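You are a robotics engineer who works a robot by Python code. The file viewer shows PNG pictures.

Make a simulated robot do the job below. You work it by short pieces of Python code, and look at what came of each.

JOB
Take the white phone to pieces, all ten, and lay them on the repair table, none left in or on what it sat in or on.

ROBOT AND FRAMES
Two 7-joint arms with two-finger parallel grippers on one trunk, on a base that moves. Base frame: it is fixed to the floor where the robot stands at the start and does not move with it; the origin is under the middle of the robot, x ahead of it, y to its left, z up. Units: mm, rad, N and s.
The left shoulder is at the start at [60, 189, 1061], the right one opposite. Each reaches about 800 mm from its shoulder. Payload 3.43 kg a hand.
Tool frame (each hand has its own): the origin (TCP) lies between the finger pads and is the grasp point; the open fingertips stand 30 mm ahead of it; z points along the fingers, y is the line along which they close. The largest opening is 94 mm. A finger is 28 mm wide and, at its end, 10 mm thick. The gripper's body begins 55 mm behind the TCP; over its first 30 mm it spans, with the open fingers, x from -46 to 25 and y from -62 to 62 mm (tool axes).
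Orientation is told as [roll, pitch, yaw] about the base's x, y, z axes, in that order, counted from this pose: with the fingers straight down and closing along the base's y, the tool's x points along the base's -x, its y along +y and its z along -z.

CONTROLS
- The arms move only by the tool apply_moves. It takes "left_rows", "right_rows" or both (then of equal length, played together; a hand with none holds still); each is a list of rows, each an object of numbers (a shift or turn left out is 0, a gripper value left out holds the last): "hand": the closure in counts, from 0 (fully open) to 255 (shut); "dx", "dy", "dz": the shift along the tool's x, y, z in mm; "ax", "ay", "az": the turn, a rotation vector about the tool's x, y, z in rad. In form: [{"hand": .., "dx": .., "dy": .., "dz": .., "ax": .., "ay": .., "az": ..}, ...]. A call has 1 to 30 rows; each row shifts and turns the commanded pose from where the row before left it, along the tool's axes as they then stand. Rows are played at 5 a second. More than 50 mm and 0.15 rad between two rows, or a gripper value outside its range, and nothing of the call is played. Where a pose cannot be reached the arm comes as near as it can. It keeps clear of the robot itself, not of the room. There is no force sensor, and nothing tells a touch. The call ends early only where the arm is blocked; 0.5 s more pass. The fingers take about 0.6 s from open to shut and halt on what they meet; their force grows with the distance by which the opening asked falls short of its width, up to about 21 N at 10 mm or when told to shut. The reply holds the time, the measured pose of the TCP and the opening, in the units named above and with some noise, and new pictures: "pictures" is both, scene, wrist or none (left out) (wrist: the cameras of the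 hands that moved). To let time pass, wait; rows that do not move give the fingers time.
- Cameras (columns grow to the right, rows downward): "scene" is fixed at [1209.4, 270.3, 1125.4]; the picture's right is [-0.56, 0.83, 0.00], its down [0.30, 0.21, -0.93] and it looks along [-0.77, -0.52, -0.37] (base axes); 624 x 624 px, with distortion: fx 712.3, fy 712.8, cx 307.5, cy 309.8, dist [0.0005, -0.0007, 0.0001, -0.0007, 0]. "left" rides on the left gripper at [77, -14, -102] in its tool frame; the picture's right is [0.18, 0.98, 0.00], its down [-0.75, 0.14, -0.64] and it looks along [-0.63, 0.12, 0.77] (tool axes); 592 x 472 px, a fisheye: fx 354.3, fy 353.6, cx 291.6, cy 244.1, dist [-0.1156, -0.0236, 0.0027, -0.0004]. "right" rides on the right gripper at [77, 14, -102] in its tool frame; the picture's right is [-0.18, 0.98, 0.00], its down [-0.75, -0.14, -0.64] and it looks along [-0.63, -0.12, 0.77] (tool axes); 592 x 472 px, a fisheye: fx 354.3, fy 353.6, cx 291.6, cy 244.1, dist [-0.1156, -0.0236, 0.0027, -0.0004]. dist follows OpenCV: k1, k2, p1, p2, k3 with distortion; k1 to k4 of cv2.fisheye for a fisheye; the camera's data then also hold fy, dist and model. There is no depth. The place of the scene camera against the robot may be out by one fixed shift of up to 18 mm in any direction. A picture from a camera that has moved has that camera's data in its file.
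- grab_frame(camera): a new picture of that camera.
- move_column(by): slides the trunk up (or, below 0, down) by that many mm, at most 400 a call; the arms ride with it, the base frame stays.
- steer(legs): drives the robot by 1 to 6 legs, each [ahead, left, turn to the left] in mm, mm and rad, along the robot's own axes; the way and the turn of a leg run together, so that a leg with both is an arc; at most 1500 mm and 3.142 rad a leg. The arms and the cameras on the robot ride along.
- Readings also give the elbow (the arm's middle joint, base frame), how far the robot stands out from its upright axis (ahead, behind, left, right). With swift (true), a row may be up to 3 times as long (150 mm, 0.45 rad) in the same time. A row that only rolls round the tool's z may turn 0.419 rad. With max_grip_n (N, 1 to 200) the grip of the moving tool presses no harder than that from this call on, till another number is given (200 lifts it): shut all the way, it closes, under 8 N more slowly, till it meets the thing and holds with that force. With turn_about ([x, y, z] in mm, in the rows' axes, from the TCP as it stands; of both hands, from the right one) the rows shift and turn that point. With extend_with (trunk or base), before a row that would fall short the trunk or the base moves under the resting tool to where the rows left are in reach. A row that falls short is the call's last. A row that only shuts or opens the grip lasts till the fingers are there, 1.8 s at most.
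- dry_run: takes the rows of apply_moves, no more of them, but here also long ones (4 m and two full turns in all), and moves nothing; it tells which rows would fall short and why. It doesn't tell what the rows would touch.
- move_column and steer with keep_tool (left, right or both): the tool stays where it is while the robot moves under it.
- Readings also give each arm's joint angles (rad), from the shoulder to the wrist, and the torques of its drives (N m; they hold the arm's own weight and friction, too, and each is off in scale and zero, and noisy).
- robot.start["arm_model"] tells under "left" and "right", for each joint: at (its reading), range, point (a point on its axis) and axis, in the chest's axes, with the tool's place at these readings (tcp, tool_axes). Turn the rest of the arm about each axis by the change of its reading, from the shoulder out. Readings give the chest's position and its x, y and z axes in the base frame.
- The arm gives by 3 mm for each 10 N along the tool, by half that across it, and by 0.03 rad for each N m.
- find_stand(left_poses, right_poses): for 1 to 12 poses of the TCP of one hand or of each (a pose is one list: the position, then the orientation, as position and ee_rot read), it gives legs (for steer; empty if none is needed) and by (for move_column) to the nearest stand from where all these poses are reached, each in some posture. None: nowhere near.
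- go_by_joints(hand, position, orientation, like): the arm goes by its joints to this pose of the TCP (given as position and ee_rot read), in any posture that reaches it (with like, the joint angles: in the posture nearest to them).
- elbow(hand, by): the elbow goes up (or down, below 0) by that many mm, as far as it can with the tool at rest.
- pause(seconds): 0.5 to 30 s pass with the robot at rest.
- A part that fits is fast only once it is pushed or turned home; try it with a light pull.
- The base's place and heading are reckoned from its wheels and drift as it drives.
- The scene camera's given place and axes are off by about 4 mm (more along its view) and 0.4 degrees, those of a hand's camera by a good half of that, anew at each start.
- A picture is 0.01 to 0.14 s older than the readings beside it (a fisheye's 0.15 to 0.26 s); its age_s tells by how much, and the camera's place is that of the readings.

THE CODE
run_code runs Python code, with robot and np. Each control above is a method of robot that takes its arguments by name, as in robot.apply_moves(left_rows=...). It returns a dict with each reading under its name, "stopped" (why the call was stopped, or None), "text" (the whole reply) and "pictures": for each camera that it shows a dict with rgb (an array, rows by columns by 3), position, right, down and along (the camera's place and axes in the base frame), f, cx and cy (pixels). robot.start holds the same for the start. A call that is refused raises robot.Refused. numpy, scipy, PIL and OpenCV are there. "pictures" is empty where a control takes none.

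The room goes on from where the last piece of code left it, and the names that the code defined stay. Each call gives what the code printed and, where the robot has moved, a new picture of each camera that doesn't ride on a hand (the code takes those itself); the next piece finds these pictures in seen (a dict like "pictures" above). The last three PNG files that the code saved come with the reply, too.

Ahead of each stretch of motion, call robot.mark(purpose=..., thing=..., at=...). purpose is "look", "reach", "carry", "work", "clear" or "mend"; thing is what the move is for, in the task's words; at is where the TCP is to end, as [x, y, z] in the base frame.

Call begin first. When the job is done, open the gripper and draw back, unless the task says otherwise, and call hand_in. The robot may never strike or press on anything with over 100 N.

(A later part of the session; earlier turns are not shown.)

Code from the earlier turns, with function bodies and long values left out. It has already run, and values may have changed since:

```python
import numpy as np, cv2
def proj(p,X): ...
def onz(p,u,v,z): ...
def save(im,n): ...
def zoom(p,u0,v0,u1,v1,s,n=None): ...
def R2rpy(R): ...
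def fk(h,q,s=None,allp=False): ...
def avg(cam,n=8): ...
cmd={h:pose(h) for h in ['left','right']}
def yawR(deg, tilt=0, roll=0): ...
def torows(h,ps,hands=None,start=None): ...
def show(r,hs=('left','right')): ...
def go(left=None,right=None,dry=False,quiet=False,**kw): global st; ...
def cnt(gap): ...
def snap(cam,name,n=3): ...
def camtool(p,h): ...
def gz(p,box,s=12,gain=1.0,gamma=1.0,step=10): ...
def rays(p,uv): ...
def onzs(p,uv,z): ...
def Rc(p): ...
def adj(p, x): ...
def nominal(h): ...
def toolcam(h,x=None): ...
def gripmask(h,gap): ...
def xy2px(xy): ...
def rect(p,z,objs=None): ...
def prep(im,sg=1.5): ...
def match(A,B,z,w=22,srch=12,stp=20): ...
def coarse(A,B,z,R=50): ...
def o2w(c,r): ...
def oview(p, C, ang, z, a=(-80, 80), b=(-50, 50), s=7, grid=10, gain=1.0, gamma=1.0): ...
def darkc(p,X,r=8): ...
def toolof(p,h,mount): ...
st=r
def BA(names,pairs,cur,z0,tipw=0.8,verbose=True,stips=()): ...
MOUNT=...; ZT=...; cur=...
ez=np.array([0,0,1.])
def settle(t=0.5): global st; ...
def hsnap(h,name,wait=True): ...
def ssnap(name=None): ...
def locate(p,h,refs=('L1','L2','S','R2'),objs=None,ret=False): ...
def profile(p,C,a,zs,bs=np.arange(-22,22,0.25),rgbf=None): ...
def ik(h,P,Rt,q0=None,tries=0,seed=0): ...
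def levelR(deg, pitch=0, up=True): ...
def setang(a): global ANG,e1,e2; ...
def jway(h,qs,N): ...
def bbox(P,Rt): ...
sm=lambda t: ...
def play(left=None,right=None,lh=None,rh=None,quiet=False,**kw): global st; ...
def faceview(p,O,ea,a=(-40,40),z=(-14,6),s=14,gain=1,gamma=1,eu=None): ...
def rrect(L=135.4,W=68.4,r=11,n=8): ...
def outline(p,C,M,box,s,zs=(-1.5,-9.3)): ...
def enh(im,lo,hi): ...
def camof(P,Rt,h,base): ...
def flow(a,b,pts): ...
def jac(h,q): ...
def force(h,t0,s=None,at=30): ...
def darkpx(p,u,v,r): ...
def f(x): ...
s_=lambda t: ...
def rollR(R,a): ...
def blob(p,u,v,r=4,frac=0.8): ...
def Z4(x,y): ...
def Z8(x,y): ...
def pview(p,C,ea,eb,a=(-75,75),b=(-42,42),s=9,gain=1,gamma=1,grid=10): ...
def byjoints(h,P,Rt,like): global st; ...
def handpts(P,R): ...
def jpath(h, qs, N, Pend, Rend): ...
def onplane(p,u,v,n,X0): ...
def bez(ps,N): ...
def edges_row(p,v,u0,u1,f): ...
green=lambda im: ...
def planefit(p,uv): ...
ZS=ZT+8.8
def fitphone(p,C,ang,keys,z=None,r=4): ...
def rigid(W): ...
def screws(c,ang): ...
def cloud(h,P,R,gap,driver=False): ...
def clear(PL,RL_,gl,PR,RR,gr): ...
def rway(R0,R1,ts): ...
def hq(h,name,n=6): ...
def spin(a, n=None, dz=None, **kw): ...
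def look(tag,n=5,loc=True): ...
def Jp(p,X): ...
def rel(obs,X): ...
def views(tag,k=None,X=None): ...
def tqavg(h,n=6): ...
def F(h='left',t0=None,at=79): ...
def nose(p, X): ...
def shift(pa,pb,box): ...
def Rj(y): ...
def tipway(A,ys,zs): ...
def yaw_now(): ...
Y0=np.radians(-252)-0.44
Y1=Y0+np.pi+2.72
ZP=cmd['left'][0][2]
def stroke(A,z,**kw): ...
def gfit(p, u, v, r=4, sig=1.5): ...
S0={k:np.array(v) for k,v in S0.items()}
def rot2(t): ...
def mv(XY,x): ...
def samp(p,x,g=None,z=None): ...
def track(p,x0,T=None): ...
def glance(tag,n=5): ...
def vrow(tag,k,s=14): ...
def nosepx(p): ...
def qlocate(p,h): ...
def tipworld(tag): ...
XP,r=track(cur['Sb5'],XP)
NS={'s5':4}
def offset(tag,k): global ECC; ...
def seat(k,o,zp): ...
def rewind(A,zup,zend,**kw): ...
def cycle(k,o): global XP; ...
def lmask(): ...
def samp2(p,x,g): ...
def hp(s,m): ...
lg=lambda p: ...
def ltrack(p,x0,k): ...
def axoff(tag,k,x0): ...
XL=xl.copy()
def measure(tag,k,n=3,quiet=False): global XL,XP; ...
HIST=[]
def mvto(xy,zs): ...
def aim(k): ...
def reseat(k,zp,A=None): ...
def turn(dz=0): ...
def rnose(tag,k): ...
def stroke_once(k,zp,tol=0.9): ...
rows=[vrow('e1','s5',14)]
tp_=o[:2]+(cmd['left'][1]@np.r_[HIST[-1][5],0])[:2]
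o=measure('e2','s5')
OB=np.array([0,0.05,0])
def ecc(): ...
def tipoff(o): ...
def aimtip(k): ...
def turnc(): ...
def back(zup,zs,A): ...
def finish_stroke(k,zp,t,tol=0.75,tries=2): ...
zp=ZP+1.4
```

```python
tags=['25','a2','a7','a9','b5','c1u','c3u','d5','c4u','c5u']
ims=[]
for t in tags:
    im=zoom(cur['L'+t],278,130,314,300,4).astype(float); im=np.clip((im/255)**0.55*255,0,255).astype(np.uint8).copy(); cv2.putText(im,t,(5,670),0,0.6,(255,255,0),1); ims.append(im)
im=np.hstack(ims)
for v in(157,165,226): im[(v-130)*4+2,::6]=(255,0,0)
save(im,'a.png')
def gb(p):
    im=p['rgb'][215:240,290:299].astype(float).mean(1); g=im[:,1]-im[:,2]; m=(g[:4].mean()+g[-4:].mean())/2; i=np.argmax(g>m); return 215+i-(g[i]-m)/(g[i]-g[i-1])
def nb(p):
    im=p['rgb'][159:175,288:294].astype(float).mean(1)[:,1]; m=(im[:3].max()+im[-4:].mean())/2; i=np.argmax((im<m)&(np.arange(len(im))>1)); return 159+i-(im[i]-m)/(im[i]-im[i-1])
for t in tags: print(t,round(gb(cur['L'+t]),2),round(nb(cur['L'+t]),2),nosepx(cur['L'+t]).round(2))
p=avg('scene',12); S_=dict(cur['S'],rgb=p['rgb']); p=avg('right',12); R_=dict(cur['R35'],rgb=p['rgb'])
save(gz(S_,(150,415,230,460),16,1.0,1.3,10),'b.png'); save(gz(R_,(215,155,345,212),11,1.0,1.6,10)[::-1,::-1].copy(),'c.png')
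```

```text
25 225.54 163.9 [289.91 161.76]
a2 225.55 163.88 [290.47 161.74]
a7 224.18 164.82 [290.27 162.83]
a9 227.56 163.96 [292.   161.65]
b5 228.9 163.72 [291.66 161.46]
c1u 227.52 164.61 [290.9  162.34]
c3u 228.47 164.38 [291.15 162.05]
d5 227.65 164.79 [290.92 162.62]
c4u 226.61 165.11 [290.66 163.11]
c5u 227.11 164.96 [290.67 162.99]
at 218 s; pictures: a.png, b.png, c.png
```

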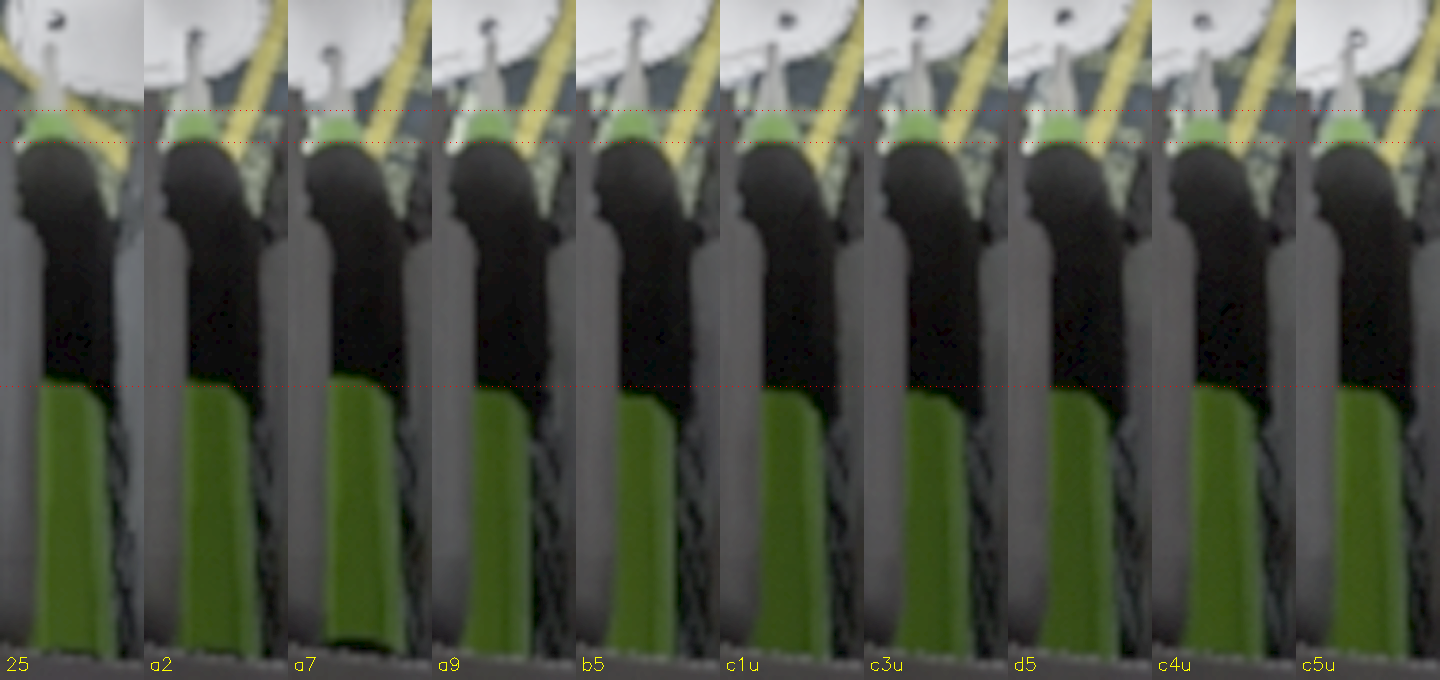

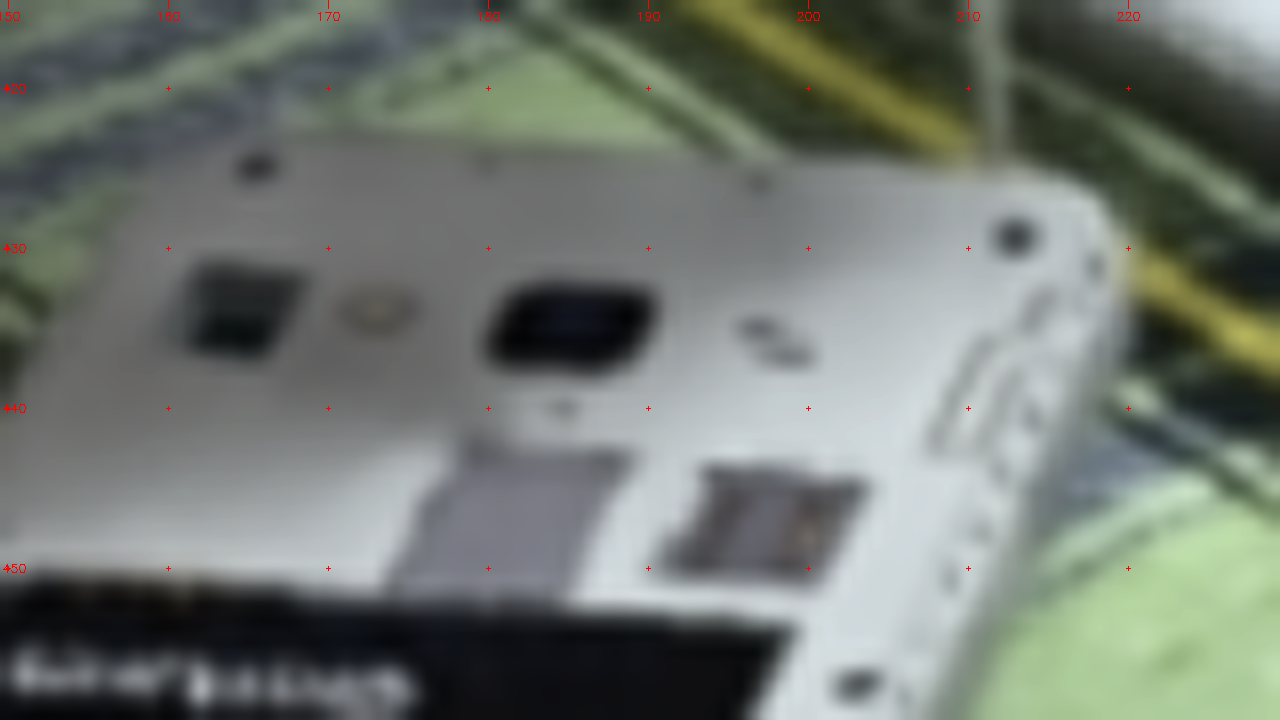

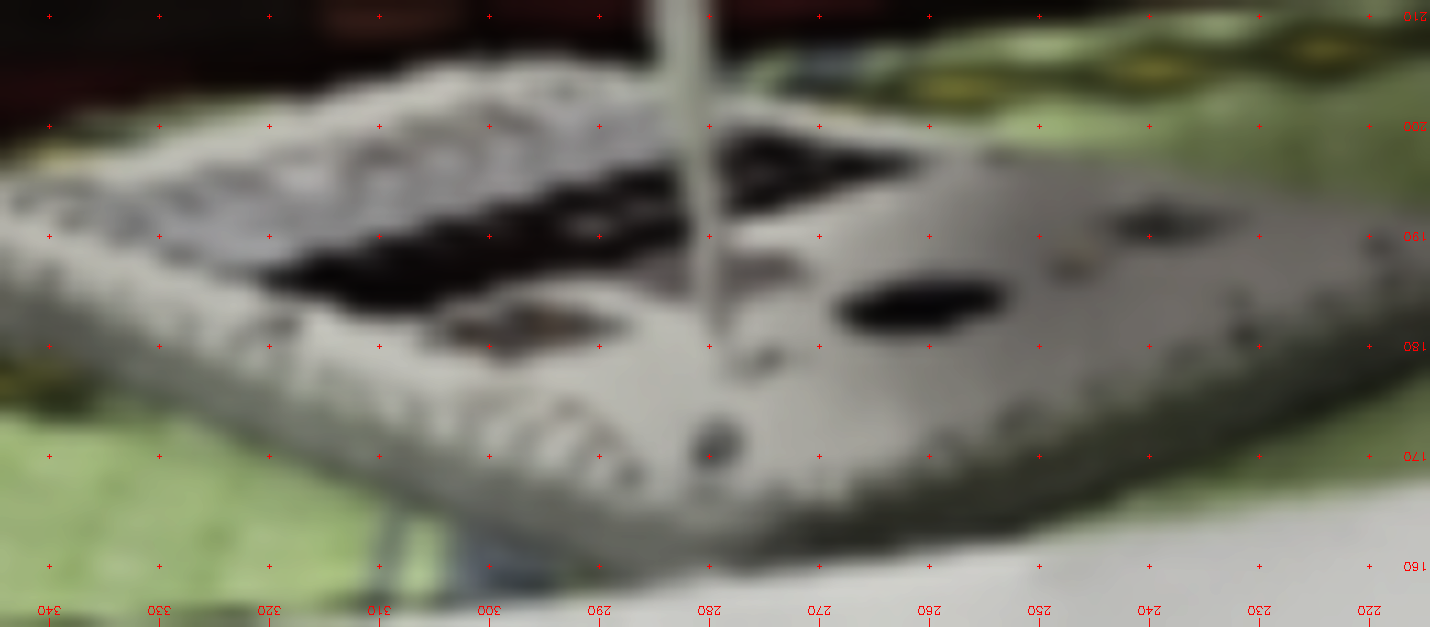

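```python
def gripstate(p):
    A_=np.array([[1.73,52],[0.97,-44]]); s,ph=np.linalg.solve(A_,[gb(p)-225.54,nb(p)-163.9]); nu,nv=nosepx(p)
    ey=onplane(toolcam('left',MOUNT['left']),292.2+1.45*(nu-291.9),140.8,ez,np.array([0,0,76.4]))[1]
    return np.array([-0.85+60*ph,ey,77.4-s])
TZ=76.4
def axoff(tag,k,x0):
    p=cur['L'+tag]; x,r,n=ltrack(p,x0,k); Pl,Rl=toolof(p,'left',MOUNT['left']); ax=Pl+Rl@[0,0,TZ]
    return np.r_[ax[:2]-mv(S0[k],x),ax[2]-ZS],x,r,n
def measure(tag,k,n=3,quiet=False):
    global XL,XP
    glance(tag,n); cur['L'+tag]=qlocate(cur['L'+tag],'left')
    o,XL,r,npx=axoff(tag,k,XL); XP=XL.copy(); t=gripstate(cur['L'+tag])
    HIST.append((tag,k,cmd['left'][0].copy(),o.copy(),XL.copy(),t[:2].copy()))
    if not quiet: print(tag,'cmd',cmd['left'][0].round(2),'axis-screw',o.round(2),'err',(np.r_[mv(S0[k],XL)+o[:2],o[2]+ZS+TZ]-cmd['left'][0]).round(2),'tip in hand',t.round(2),'fit',round(r,3))
    return o
print(gripstate(cur['Lc5u']),gripstate(cur['Lc5s']))
HIST[-1]=HIST[-1][:5]+(gripstate(cur['Lc5u'])[:2],)
BIAS=np.array([0.9,-0.1]); zp=ZP+2.0
mvto(aimtip('s5'),[zp+3.2,zp+1.5,zp]); finish_stroke('s5',zp,'c6',tries=1)
```

```text
[-0.99601685 -0.61343498 76.41982493] [-0.97212067 -0.53262764 76.46222846]
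c6s cmd [ 706.81 -195.36  815.24] axis-screw [ 0.45 -0.3   2.49] err [0.09 0.44 2.19] tip in hand [-0.97 -0.64 76.46] fit 0.018
tip [1.21 0.54] [286.25 219.11] [-0.2  0.6  0. ]
c6s cmd [ 706.1  -195.75  815.24] axis-screw [-0.82 -0.96  1.22] err [-0.34  0.4   0.92] tip in hand [-0.97 -0.57 76.45] fit 0.019
reseated: tip [-0.13 -0.13] [285.19 216.48] [ 1.1  0.4 -2.4]
strokes 11 [285.29 216.39] [ 0.4 -0.4 -3.2]
c6u cmd [ 706.79 -195.37  820.74] axis-screw [-0.4  -1.81  6.85] err [-0.64 -0.78  1.05] tip in hand [-0.98 -0.45 76.45] fit 0.021
226.4
at 226 s; pictures: scene, v.png
```

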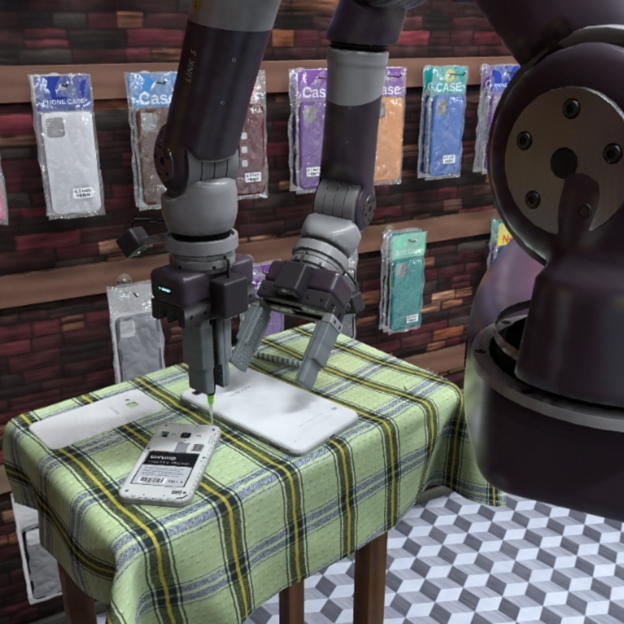

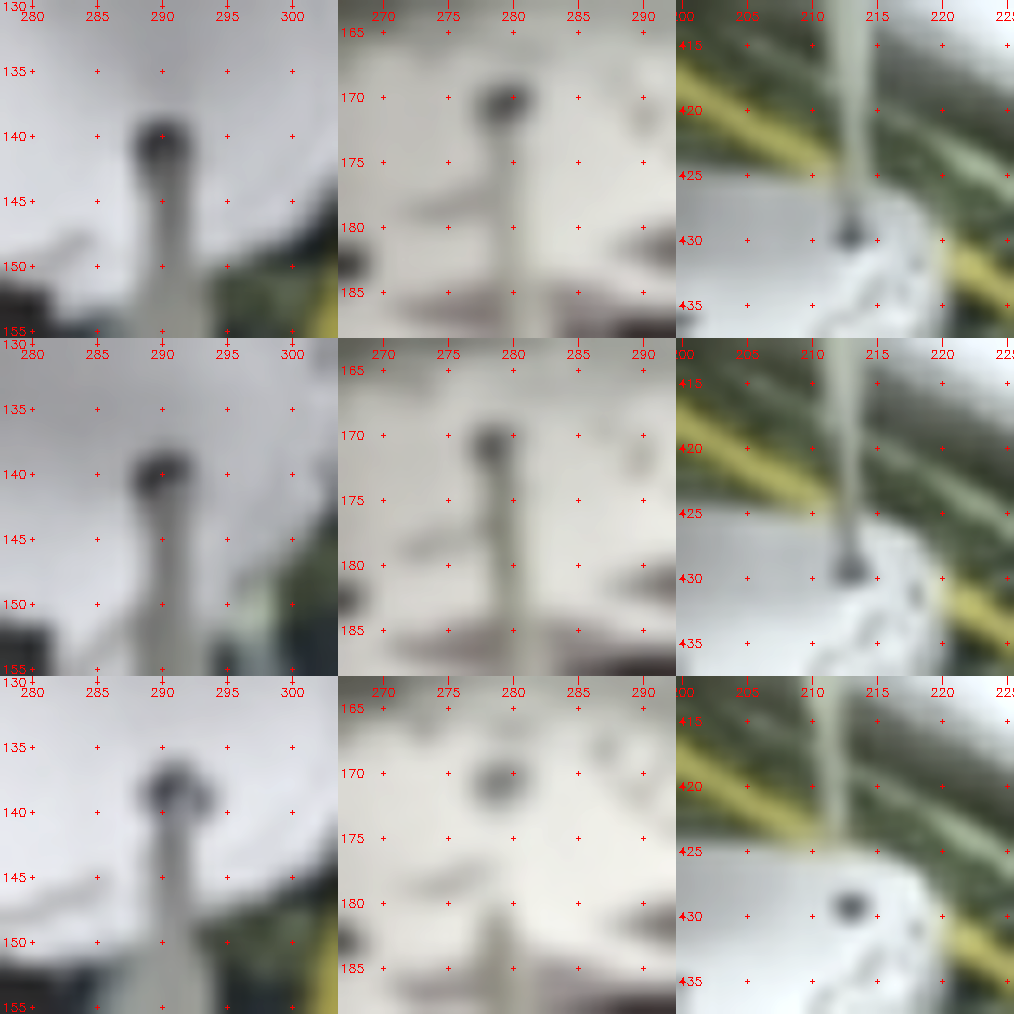

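```python
tags=['a1','a6','a9','b2','b5','c1u','c2v','c3u','d5','c4u','c5u','c6u']; ns=[0,1,2,3,4,5,6,7,8,9,10,11]
x=np.zeros(3); colR=[];colS=[]
for t,n in zip(tags,ns):
    x,_=track(cur['S'+t],x); x,_=track(cur['S'+t],x)
    X=np.r_[mv(S0['s5'],x),ZS]; b=shift(cur['Ra3'],cur['R'+t],(130,150,175,180)); out=[]
    for c,bb,col,s in(('R',b,colR,12),('S',0,colS,12)):
        p=cur[c+t]; u,v=proj(p,X)+bb
        g=p['rgb'].astype(np.float32).mean(2); im=cv2.warpAffine(g,np.array([[1/s,0,u-5],[0,1/s,v-6]]),(10*s,12*s),flags=cv2.INTER_CUBIC|cv2.WARP_INVERSE_MAP)
        bg=np.percentile(im,75); im=im/bg; w=np.clip(0.94-im,0,None); w[:2*s]=0; w[-s:]=0
        if c=='S': w[:int(3.2*s)]=0
        vv=np.arange(12*s)/s-6; pr=w.sum(1); m=(pr*vv).sum()/pr.sum(); sd=np.sqrt((pr*(vv-m)**2).sum()/pr.sum()); out+=[round(m,2),round(sd,2),round(w.sum()/s/s,2)]
        im=np.clip((im-0.4)/0.7*255,0,255).astype(np.uint8); im[6*s,::4]=0; col.append(im[::-1] if c=='R' else im)
    print(t,n,out)
save(np.vstack([np.hstack(colR),np.hstack(colS)]),'a.png')
```

```text
a1 0 [np.float64(-1.12), np.float64(0.99), np.float32(1.96), np.float64(1.38), np.float64(1.69), np.float32(1.76)]
a6 1 [np.float64(0.4), np.float64(2.68), np.float32(2.6), np.float64(-0.16), np.float64(1.61), np.float32(2.73)]
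a9 2 [np.float64(-1.27), np.float64(1.26), np.float32(2.38), np.float64(0.42), np.float64(1.49), np.float32(2.17)]
b2 3 [np.float64(-1.07), np.float64(1.58), np.float32(2.38), np.float64(0.19), np.float64(1.5), np.float32(2.12)]
b5 4 [np.float64(-0.98), np.float64(1.32), np.float32(3.98), np.float64(0.07), np.float64(1.51), np.float32(2.56)]
c1u 5 [np.float64(-0.83), np.float64(1.25), np.float32(4.46), np.float64(-0.08), np.float64(1.27), np.float32(2.62)]
c2v 6 [np.float64(-0.95), np.float64(1.25), np.float32(4.92), np.float64(-0.12), np.float64(1.3), np.float32(2.67)]
c3u 7 [np.float64(-0.81), np.float64(1.18), np.float32(5.14), np.float64(-0.3), np.float64(1.16), np.float32(2.72)]
d5 8 [np.float64(-0.99), np.float64(1.38), np.float32(4.25), np.float64(-0.39), np.float64(1.2), np.float32(2.87)]
c4u 9 [np.float64(-1.0), np.float64(1.2), np.float32(4.46), np.float64(-0.06), np.float64(1.35), np.float32(3.07)]
c5u 10 [np.float64(-1.35), np.float64(1.32), np.float32(4.23), np.float64(0.04), np.float64(1.47), np.float32(2.6)]
c6u 11 [np.float64(-1.28), np.float64(1.27), np.float32(4.12), np.float64(-0.03), np.float64(1.36), np.float32(2.59)]
at 226 s; pictures: a.png
```

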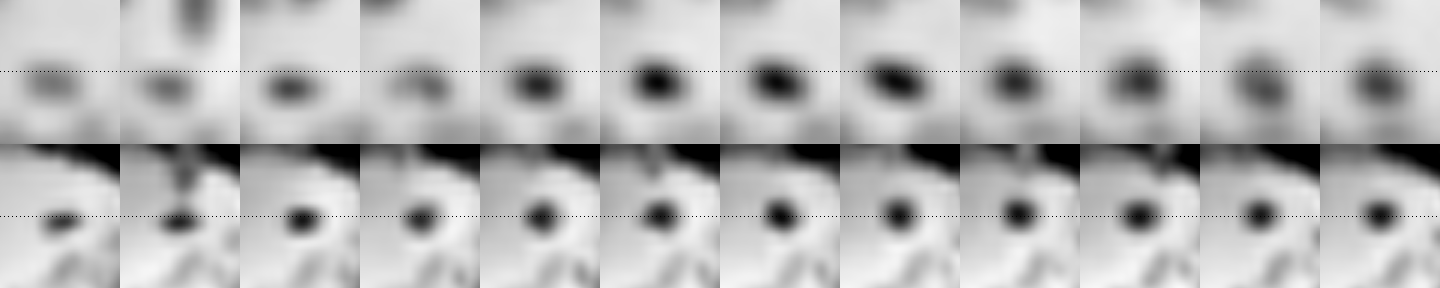

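```python
a=oview(cur['L21'],np.array([640,-210,0]),0,ZT,(-250,250),(-200,200),2.4,50)
b=oview(S_,np.array([640,-210,0]),0,ZT,(-250,250),(-200,200),2.4,50)
c_=oview(cur['S'],np.array([640,-210,0]),0,ZT,(-250,250),(-200,200),2.4,50)
save(b,'a.png'); save(oview(cur['R2'],np.array([640,-210,0]),0,ZT,(-250,250),(-200,200),2.4,50),'b.png'); print(XL,{k:mv(S0[k],XL).round(1) for k in S0}); show(st)
```

```text
[-0.55558733  2.30714947  0.13315528] {'s1': array([ 806.8, -145.5]), 's2': array([ 832.9, -192.5]), 's3': array([ 752.8, -168.8]), 's4': array([ 769.8, -226.9]), 's5': array([ 706.5, -194.3]), 's6': array([ 726.2, -244.3])}
t 226.4 stopped None {"left joints allow a turn about the tool's z of": [0.0, -5.934]}
left [ 706.3 -195.8  821.7] [0.0, -0.003, 1.447] gap 11.1 err [-0.5 -0.4  1. ] [-0.    -0.003 -0.002] q [-0.487, 0.609, 0.557, 1.442, 0.0, 0.532, -2.909] tq [0.28, -14.13, -9.43, -2.83, -0.05, 0.04, 0.08]
right [ 600.8 -182.2  793.3] [0.007, -0.786, -0.005] gap 79.9 err [ 0.  -0.2  2.1] [-0.003 -0.001  0.004] q [0.197, 0.759, 0.548, 1.751, -1.723, -0.794, 0.124] tq [-0.07, -8.53, -5.96, -1.39, 0.12, -1.18, 0.03]
at 226 s; pictures: a.png, b.png
```

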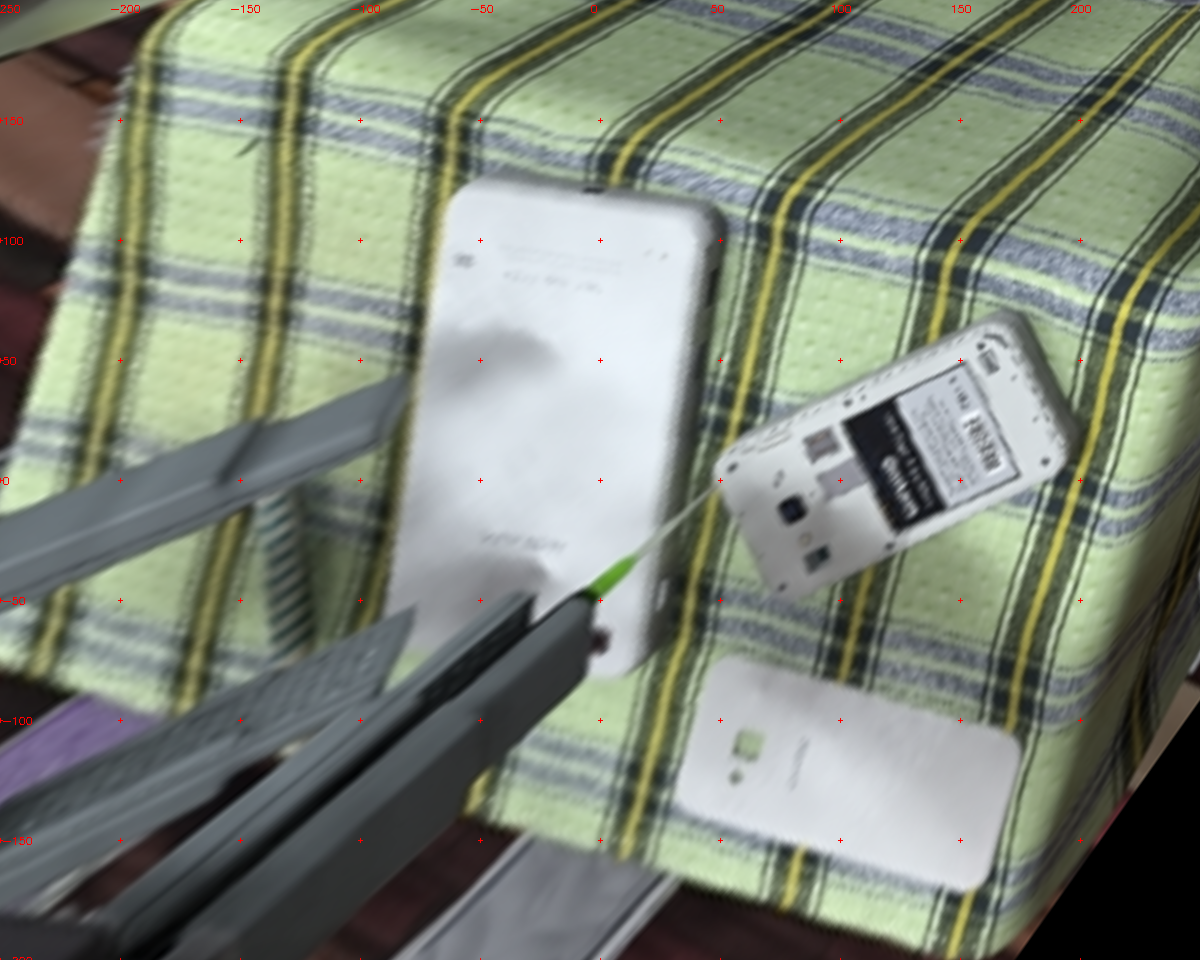

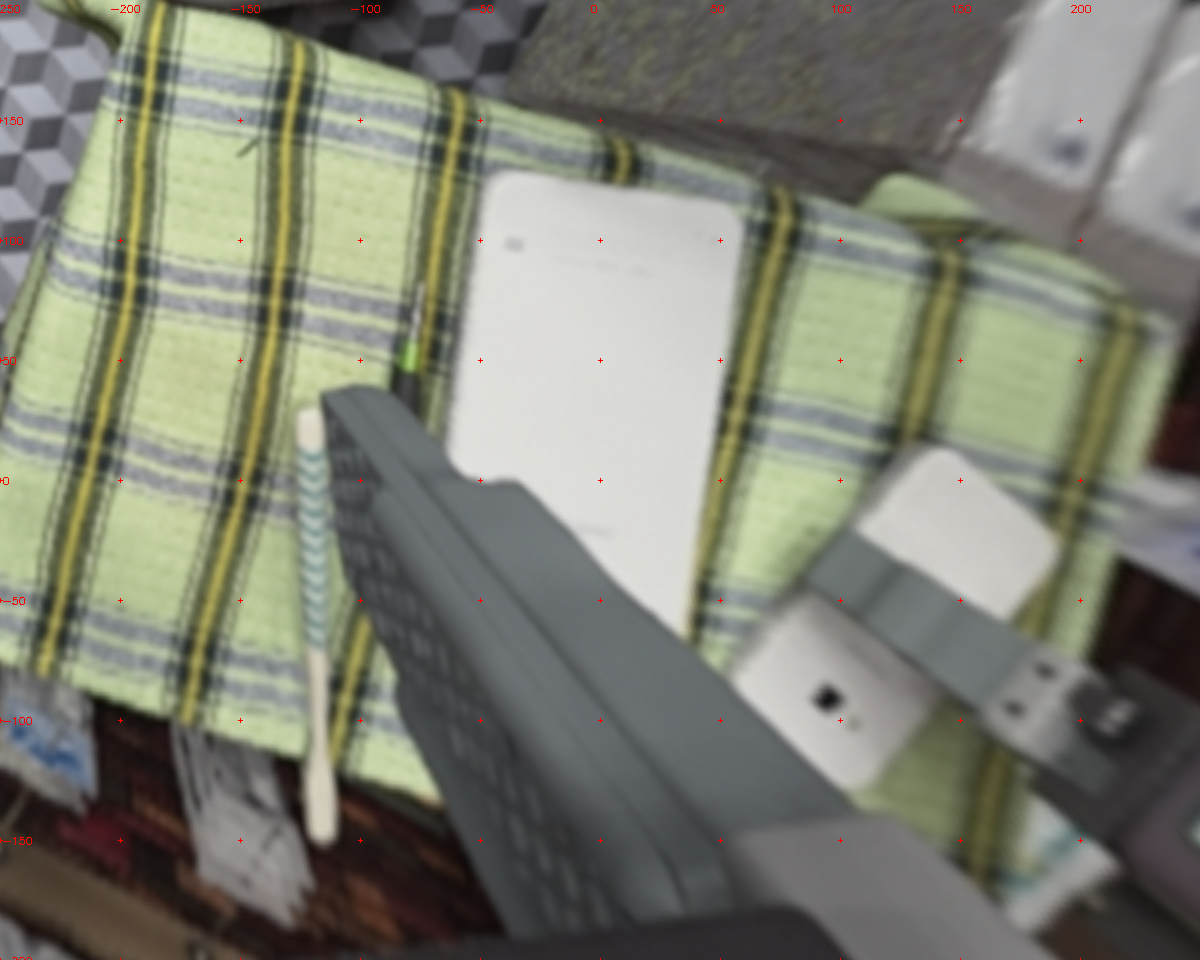

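```python
RP=yawR(-8); XG=10.3
def pickP(k,z): return np.r_[mv(S0[k],XL)-XG*RP[:2,0],z+30]
P5=pickP('s5',ZS+14); print(P5)
qr=np.array(st['right_joint angles'])
e,q5=ik('right',P5,RP,[0.3,0.7,0.5,1.7,0,0.4,1.9]); print(e,q5.round(2))
PLW=np.array([872,-128,845.])
for t in np.linspace(0,1,11):
    P,R=fk('right',qr+(q5-qr)*t); c=cloud('right',P,R,80-70*t); print(round(t,1),P.round(),'minz',c[:,2].min().round(),'miny',c[:,1].min().round(),'clear',round(clear(PLW,Rj(Y0),11,P,R,80-70*t)))
for k in S0: print(k,ik('right',pickP(k,ZS),RP,q5)[1].round(2))
print(ik('right',np.array([595,-309,762.]),RP,q5))
print(ik('left',PLW,Rj(Y0)))
```

```text
[ 716.74772221 -195.78062302  782.54293718]
18.359170654279147 [-0.51  1.09 -0.22  1.93  2.86 -0.31  2.62]
0.0 [ 603. -180.  793.] minz 762.0 miny -243.0 clear 210
0.1 [ 614. -248.  798.] minz 760.0 miny -307.0 clear 182
0.2 [ 609. -303.  804.] minz 760.0 miny -346.0 clear 202
0.3 [ 594. -339.  809.] minz 761.0 miny -375.0 clear 188
0.4 [ 578. -352.  812.] minz 763.0 miny -400.0 clear 176
0.5 [ 567. -346.  810.] minz 765.0 miny -392.0 clear 180
0.6 [ 568. -324.  803.] minz 760.0 miny -365.0 clear 149
0.7 [ 584. -292.  795.] minz 755.0 miny -339.0 clear 121
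0.8 [ 616. -256.  787.] minz 752.0 miny -308.0 clear 97
0.9 [ 661. -222.  781.] minz 748.0 miny -279.0 clear 72
1.0 [ 715. -193.  781.] minz 749.0 miny -257.0 clear 35
s1 [-0.77  1.18 -0.22  1.78  2.86 -0.37  2.87]
s2 [-0.74  1.26 -0.22  1.52  2.86 -0.52  2.82]
s3 [-0.64  1.14 -0.22  1.87  2.86 -0.31  2.75]
s4 [-0.6   1.23 -0.22  1.62  2.86 -0.47  2.69]
s5 [-0.51  1.13 -0.22  1.91  2.86 -0.29  2.62]
s6 [-0.5   1.21 -0.22  1.67  2.86 -0.44  2.59]
(np.float64(25.519624401292276), array([-0.16697308,  1.22889674, -0.21528663,  1.66038385,  2.86234   ,
       -0.43039599,  2.26165673]))
(np.float64(11.784776750022898), array([-0.11198396,  0.79942291, -0.2145994 ,  2.3522076 , -0.28212722,
        0.18923449, -3.00197   ]))
at 226 s; pictures: none, as the robot has not moved
```

```python
e,q5=ik('right',P5,RP,[0.3,0.7,0.5,1.7,0,0.4,-1.6]); print(e,q5.round(2))
ql=np.array(st['left_joint angles'])
for k in S0:
    e,q=ik('left',np.r_[mv(S0[k],XL),815],Rj(Y0+0.6),ql+[0,0,0,0,0,0,0.6]); print(k,round(e,2),q.round(2),'Y0 shift',round(-(q[6]-0.6-ql[6]),2))
RLW=Rj(Y0+0.55); print(ik('left',PLW,RLW))
for t in np.linspace(0,1,11):
    P,R=fk('right',qr+(q5-qr)*t); c=cloud('right',P,R,80-70*t); print(round(t,1),P.round(),'minz',c[:,2].min().round(),'miny',c[:,1].min().round(),'clear',round(clear(PLW,RLW,11,P,R,80-70*t)))
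for k in S0: print(k,ik('right',pickP(k,ZS),RP,q5)[1].round(2))
print(ik('right',np.array([595,-309,762.]),RP,q5))
```

```text
3.3941007654183235e-05 [-0.47  0.79  0.41  1.51 -0.    0.43 -0.82]
s1 0.0 [-0.27  0.43  0.69  1.69  0.    0.33 -2.53] Y0 shift 0.22
s2 0.0 [-0.19  0.55  0.61  1.53  0.    0.45 -2.62] Y0 shift 0.31
s3 0.0 [-0.4   0.52  0.63  1.57 -0.    0.42 -2.4 ] Y0 shift 0.09
s4 0.0 [-0.33  0.67  0.53  1.38 -0.    0.56 -2.47] Y0 shift 0.16
s5 0.0 [-0.49  0.63  0.56  1.43 -0.    0.52 -2.31] Y0 shift -0.0
s6 0.0 [-0.41  0.76  0.47  1.27 -0.    0.64 -2.39] Y0 shift 0.08
(np.float64(1.1608175449991806e-05), array([-7.52521618e-02,  3.09755522e-01,  6.75749710e-01,  1.80487451e+00,
        5.92688601e-04,  3.50193885e-01, -2.77523010e+00]))
0.0 [ 603. -180.  793.] minz 762.0 miny -243.0 clear 202
0.1 [ 607. -212.  783.] minz 746.0 miny -269.0 clear 195
0.2 [ 611. -239.  776.] minz 736.0 miny -290.0 clear 191
0.3 [ 615. -259.  772.] minz 730.0 miny -306.0 clear 189
0.4 [ 620. -272.  771.] minz 729.0 miny -316.0 clear 180
0.5 [ 626. -278.  770.] minz 730.0 miny -321.0 clear 165
0.6 [ 636. -276.  771.] minz 732.0 miny -322.0 clear 145
0.7 [ 649. -266.  772.] minz 736.0 miny -316.0 clear 123
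0.8 [ 667. -249.  774.] minz 740.0 miny -305.0 clear 97
0.9 [ 690. -225.  777.] minz 745.0 miny -287.0 clear 67
1.0 [ 717. -196.  783.] minz 753.0 miny -264.0 clear 36
s1 [-0.72  0.91  0.36  1.37 -0.    0.5  -0.58]
s2 [-0.69  1.08  0.24  1.15 -0.    0.68 -0.61]
s3 [-0.6   0.85  0.4   1.46 -0.    0.43 -0.7 ]
s4 [-0.54  1.02  0.28  1.23 -0.    0.61 -0.75]
s5 [-0.47  0.83  0.42  1.49 -0.    0.41 -0.82]
s6 [-0.45  0.98  0.31  1.28 -0.    0.57 -0.85]
(np.float64(1.6147321506204797e-05), array([-1.16578106e-01,  9.98076145e-01,  3.06719541e-01,  1.26742652e+00,
       -6.55940026e-04,  5.68128331e-01, -1.18172694e+00]))
at 226 s; pictures: none, as the robot has not moved
```

```python
P5h=pickP('s5',ZS+55); e,q5h=ik('right',P5h,RP,q5)
qm=qr+(q5h-qr)*0.36; Pm,Rm_=fk('right',qm); Pm=Pm+np.array([8,30,62.]); e,qm=ik('right',Pm,Rm_,qm); print(Pm.round(),qm.round(2))
wayR=jpath('right',[qr,qm],8,Pm,Rm_)
lp=bez([cmd['left'][0],cmd['left'][0]+[0,0,35],PLW+[-50,-15,8],PLW],8); wayL=list(zip(lp,rway(cmd['left'][1],RLW,np.arange(1,9)/8)))
print([round(cloud('right',P,R,60)[:,2].min()) for P,R in wayR])
mz=[]
for t in np.linspace(0,1,9):
    P,R=fk('right',qm+(q5h-qm)*t); c=cloud('right',P,R,30); mz.append(c[:,2].min()); print(round(t,1),P.round(),'minz',c[:,2].min().round(),'clear',round(clear(PLW,RLW,11,P,R,30)))
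d=robot.dry_run(left_rows=torows('left',wayL),right_rows=torows('right',wayR))['text']; print(d)
assert d.startswith('every') and min(mz)>775
robot.mark(purpose='reach',thing='loose screw',at=[float(x) for x in pickP('s5',ZS)])
play(left=wayL,right=wayR,rh=[cnt(g) for g in np.linspace(72,14,8)])
byjoints('right',P5h,RP,q5h)
P5=pickP('s5',ZS+8)
go(right=[dict(P=P5,n=4,ease=True)])
p=hsnap('right','Rp1'); hq('right','Rp1',8); cur['Rp1']=locate(cur['Rp1'],'right',refs=('L1','L2','S','R2','L20','L21','La1'))
save(zoom(cur['Rp1'],0,0,592,472,2),'a.png'); u,v=np.round(proj(cur['Rp1'],np.r_[mv(S0['s5'],XL),ZS])).astype(int); print(u,v)
save(gz(cur['Rp1'],(u-30,v-22,u+30,v+30),18,1.0,1.2,5),'b.png')
```

```text
[ 622. -243.  846.] [-0.08  0.53  0.44  1.9  -1.14 -0.31 -0.13]
[761, 764, 768, 773, 780, 788, 796, 803]
0.0 [ 622. -243.  846.] minz 807.0 clear 155
0.1 [ 625. -255.  842.] minz 803.0 clear 153
0.2 [ 629. -262.  838.] minz 800.0 clear 147
0.4 [ 635. -263.  835.] minz 797.0 clear 136
0.5 [ 645. -259.  832.] minz 795.0 clear 121
0.6 [ 657. -250.  828.] minz 793.0 clear 103
0.8 [ 673. -236.  826.] minz 791.0 clear 83
0.9 [ 693. -218.  824.] minz 792.0 clear 60
1.0 [ 717. -196.  824.] minz 794.0 clear 36
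every row is in reach
t 229.1 stopped None {"left joints allow a turn about the tool's z of": [0.175, -5.76], "right joints allow a turn about the tool's z of": [3.142, -4.189]}
left [ 875.7 -129.2  848. ] [0.006, 0.003, 1.996] gap 11.1 err [ 3.7 -1.2  3. ] [-0.006  0.003 -0.001] q [-0.065, 0.265, 0.693, 1.799, 0.009, 0.379, -2.796] tq [-0.06, -10.42, -8.4, -2.19, -0.04, -0.01, 0.11]
right [ 623.9 -243.6  846.4] [-0.315, -0.37, 0.016] gap 13.6 err [ 1.8 -0.6  0.3] [ 0.001 -0.002  0.005] q [-0.087, 0.419, 0.593, 1.813, -1.286, -0.288, 0.023] tq [-0.02, -7.55, -7.19, -3.14, 0.12, -0.62, 0.05]
t 231.4 stopped None {}
right [ 716.8 -197.   823.9] [0.003, -0.002, -0.14] gap 13.6 err [ 0.1 -1.2  0.4] [-0.003 -0.002  0.   ] q [-0.471, 0.691, 0.344, 1.6, 0.005, 0.504, -0.833] tq [0.09, -9.52, -7.3, -3.36, 0.07, -0.1, 0.02]
t 232.7 stopped None {"right joints allow a turn about the tool's z of": [3.84, -2.094]}
right [ 718.5 -197.3  773.9] [0.003, -0.002, -0.14] gap 13.6 err [ 1.8 -1.5 -2.6] [-0.003 -0.002  0.   ] q [-0.475, 0.791, 0.374, 1.539, 0.005, 0.438, -0.829] tq [-0.04, -9.89, -7.09, -2.88, 0.04, -0.12, 0.03]
located 90 res 0.09 corr [ 0.5 -0.3 -0. ] TCP [ 718.56 -196.86  775.  ] -cmd [ 1.81 -1.08 -1.54] [ 0.0017  0.0016 -0.0008]
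284 151
at 233 s; pictures: scene, a.png, b.png
```

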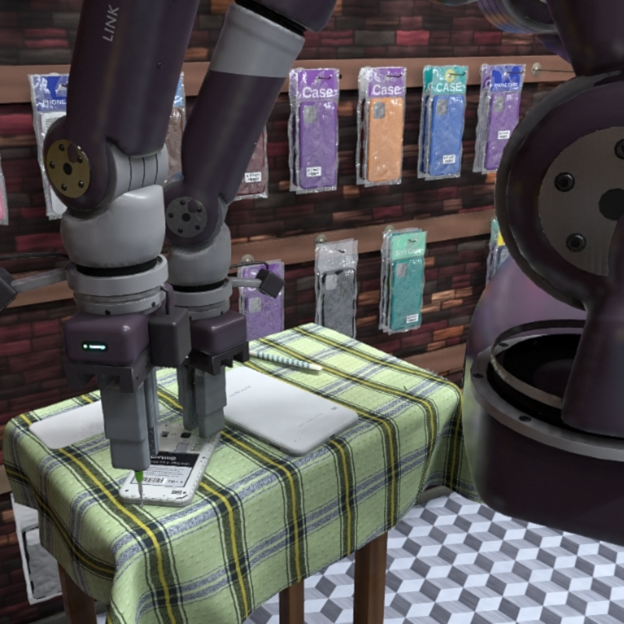

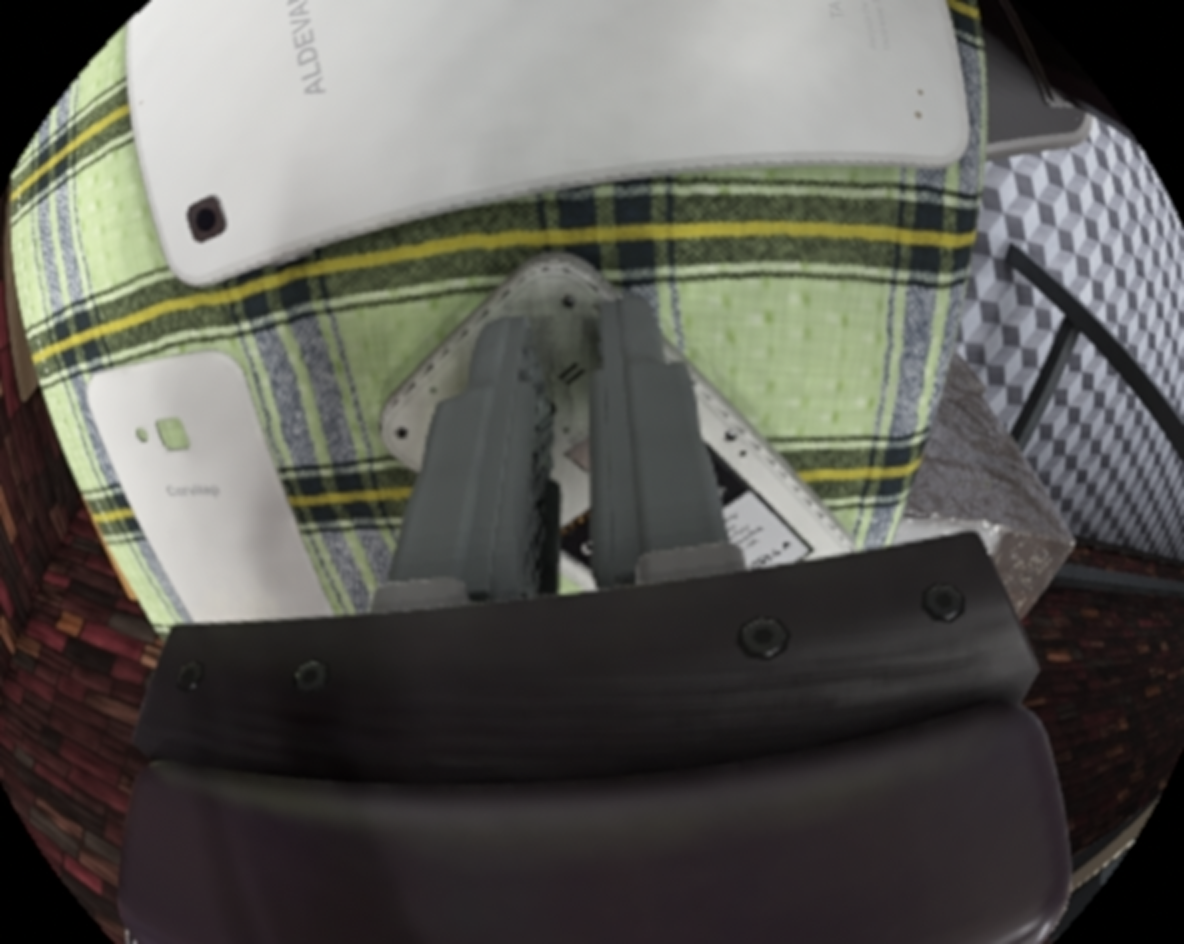

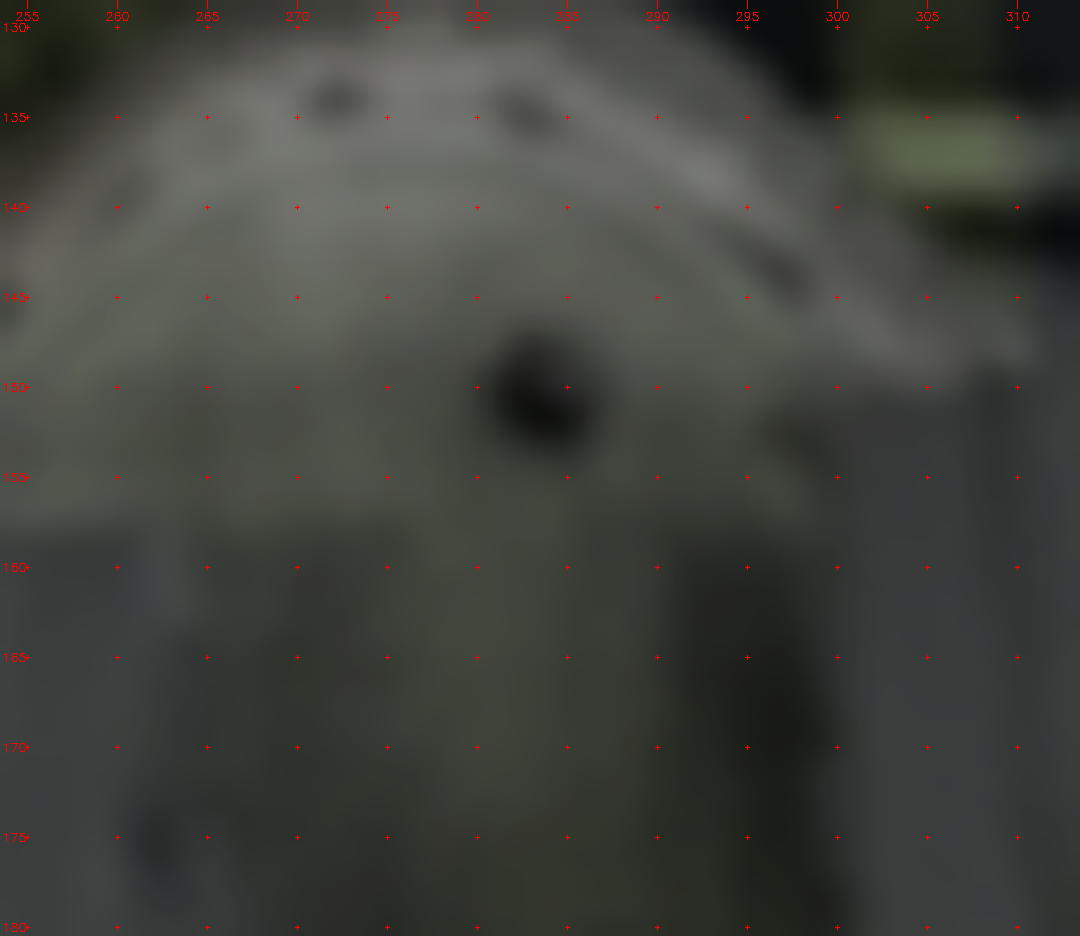

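```python
p=cur['Rp1']; Pr,Rr=toolof(p,'right',MOUNT['right'])
Xs=onz(p,283.9,150.6,ZS+0.8); print(Xs.round(2),mv(S0['s5'],XL).round(2),(Rr.T@(Xs-Pr)).round(2))
ER=Pr-cmd['right'][0]
PG=np.r_[Xs[:2]-XG*RP[:2,0],ZS+30]-ER*[0.8,0.8,1]+[0,0,-0.8]; print(PG)
tqR=np.array(st['right_joint torques'])
go(right=[dict(P=PG+[0,0,2],n=2,hand=cnt(10)),dict(P=PG,n=2,hand=cnt(8))])
p=hsnap('right','Rp2'); hq('right','Rp2',6); cur['Rp2']=p=locate(cur['Rp2'],'right',refs=('L1','L2','S','R2','L20','L21','La1')); print(force('right',tqR))
Pr,Rr=toolof(p,'right',MOUNT['right']); print('screw in tool',(Rr.T@(Xs-Pr)).round(2))
save(gz(p,(254,128,314,190),16,1.8,1.0,5),'b.png')
```

```text
[ 706.18 -194.3   739.34] [ 706.55 -194.35] [12.55  0.76 35.68]
[ 714.93419302 -194.86701489  769.28424068]
t 234.3 stopped None {"right joints allow a turn about the tool's z of": [3.84, -2.094]}
right [ 715.2 -195.9  770. ] [0.005, 0.0, -0.14] gap 9.2 err [ 0.3 -1.   0.7] [-0.005 -0.     0.   ] q [-0.471, 0.796, 0.38, 1.543, 0.005, 0.422, -0.834] tq [0.04, -9.66, -7.21, -3.3, 0.04, -0.11, 0.06]
located 90 res 0.08 corr [ 0.3  0.8 -0.4] TCP [ 715.71 -195.3   769.77] -cmd [ 0.78 -0.44  0.49] [ 0.0031  0.0026 -0.0007]
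[ 0.4 -0.  -0.5]
screw in tool [ 9.48 -0.42 30.46]
at 235 s; pictures: scene, b.png
```

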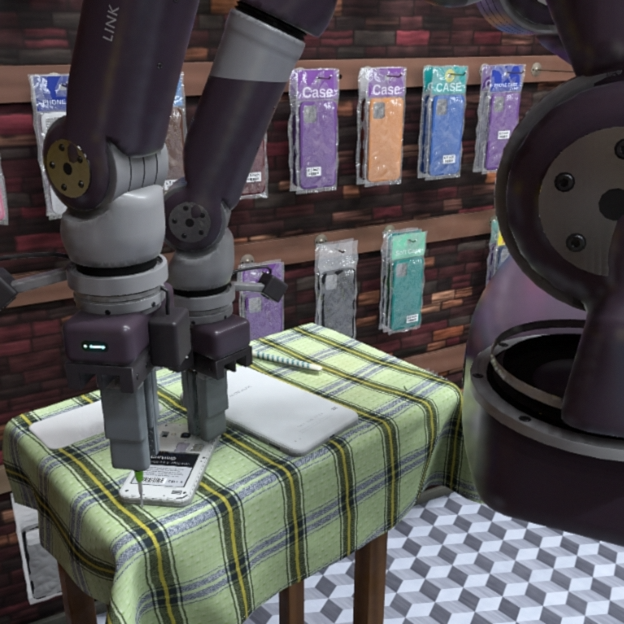

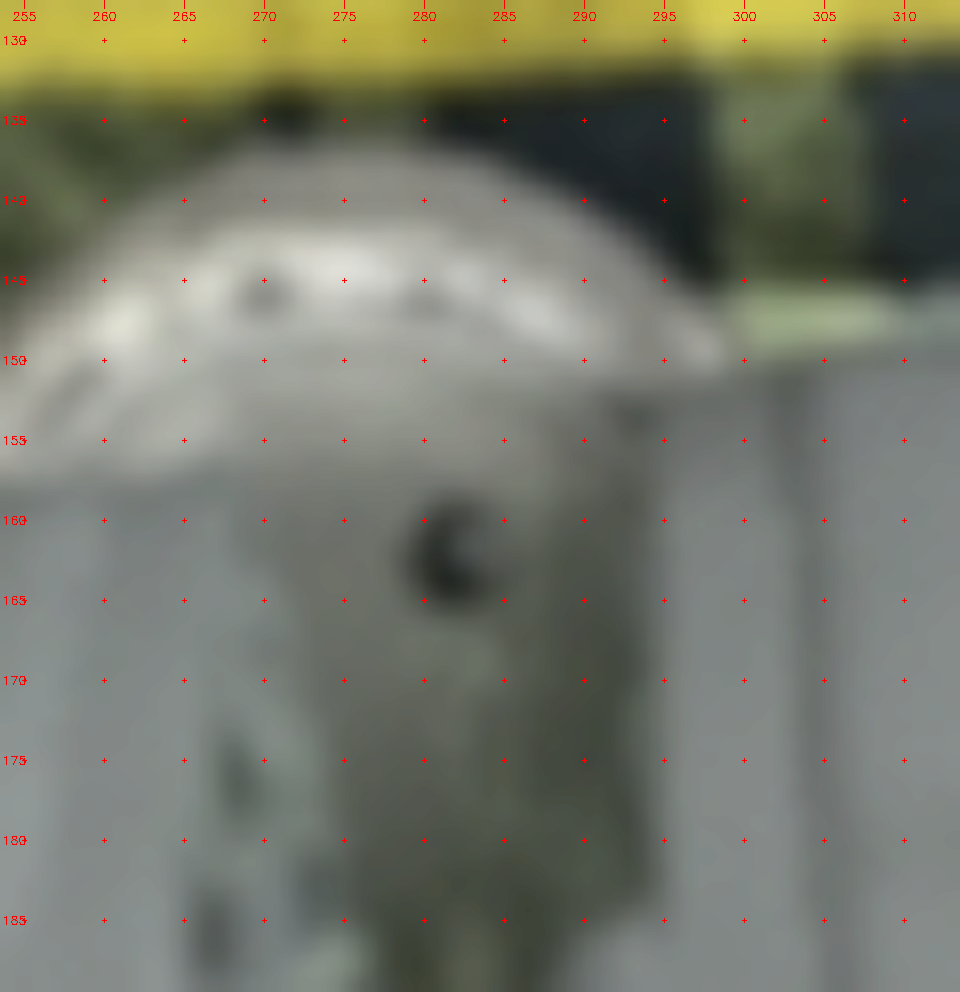

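```python
PG=PG+[0,0,-1.9]
go(right=[dict(P=PG,n=1,hand=cnt(6)),dict(n=1),dict(hand=255,n=1)],max_grip_n=10)
p=hsnap('right','Rp3'); hq('right','Rp3',6); cur['Rp3']=p=locate(cur['Rp3'],'right',refs=('L1','L2','S','R2','L20','L21','La1')); print(force('right',tqR),st['right_finger_gap'])
save(gz(p,(254,128,314,190),16,1.8,1.0,5),'b.png')
```

```text
t 235.8 stopped None {"right joints allow a turn about the tool's z of": [3.84, -2.094]}
right [ 714.4 -196.9  767.6] [0.005, 0.0, -0.14] gap 1.6 err [-0.5 -2.   0.2] [-0.005 -0.     0.   ] q [-0.468, 0.801, 0.382, 1.539, 0.005, 0.421, -0.834] tq [-0.11, -8.59, -6.67, -2.91, 0.0, 0.1, 0.04]
located 90 res 0.07 corr [ 0.4 -0.6  1.1] TCP [ 714.97 -196.1   768.14] -cmd [ 0.03 -1.23  0.75] [ 0.0027  0.0027 -0.0013]
[ 0.1  0.5 -1.8] 1.8
at 236 s; pictures: scene, b.png
```

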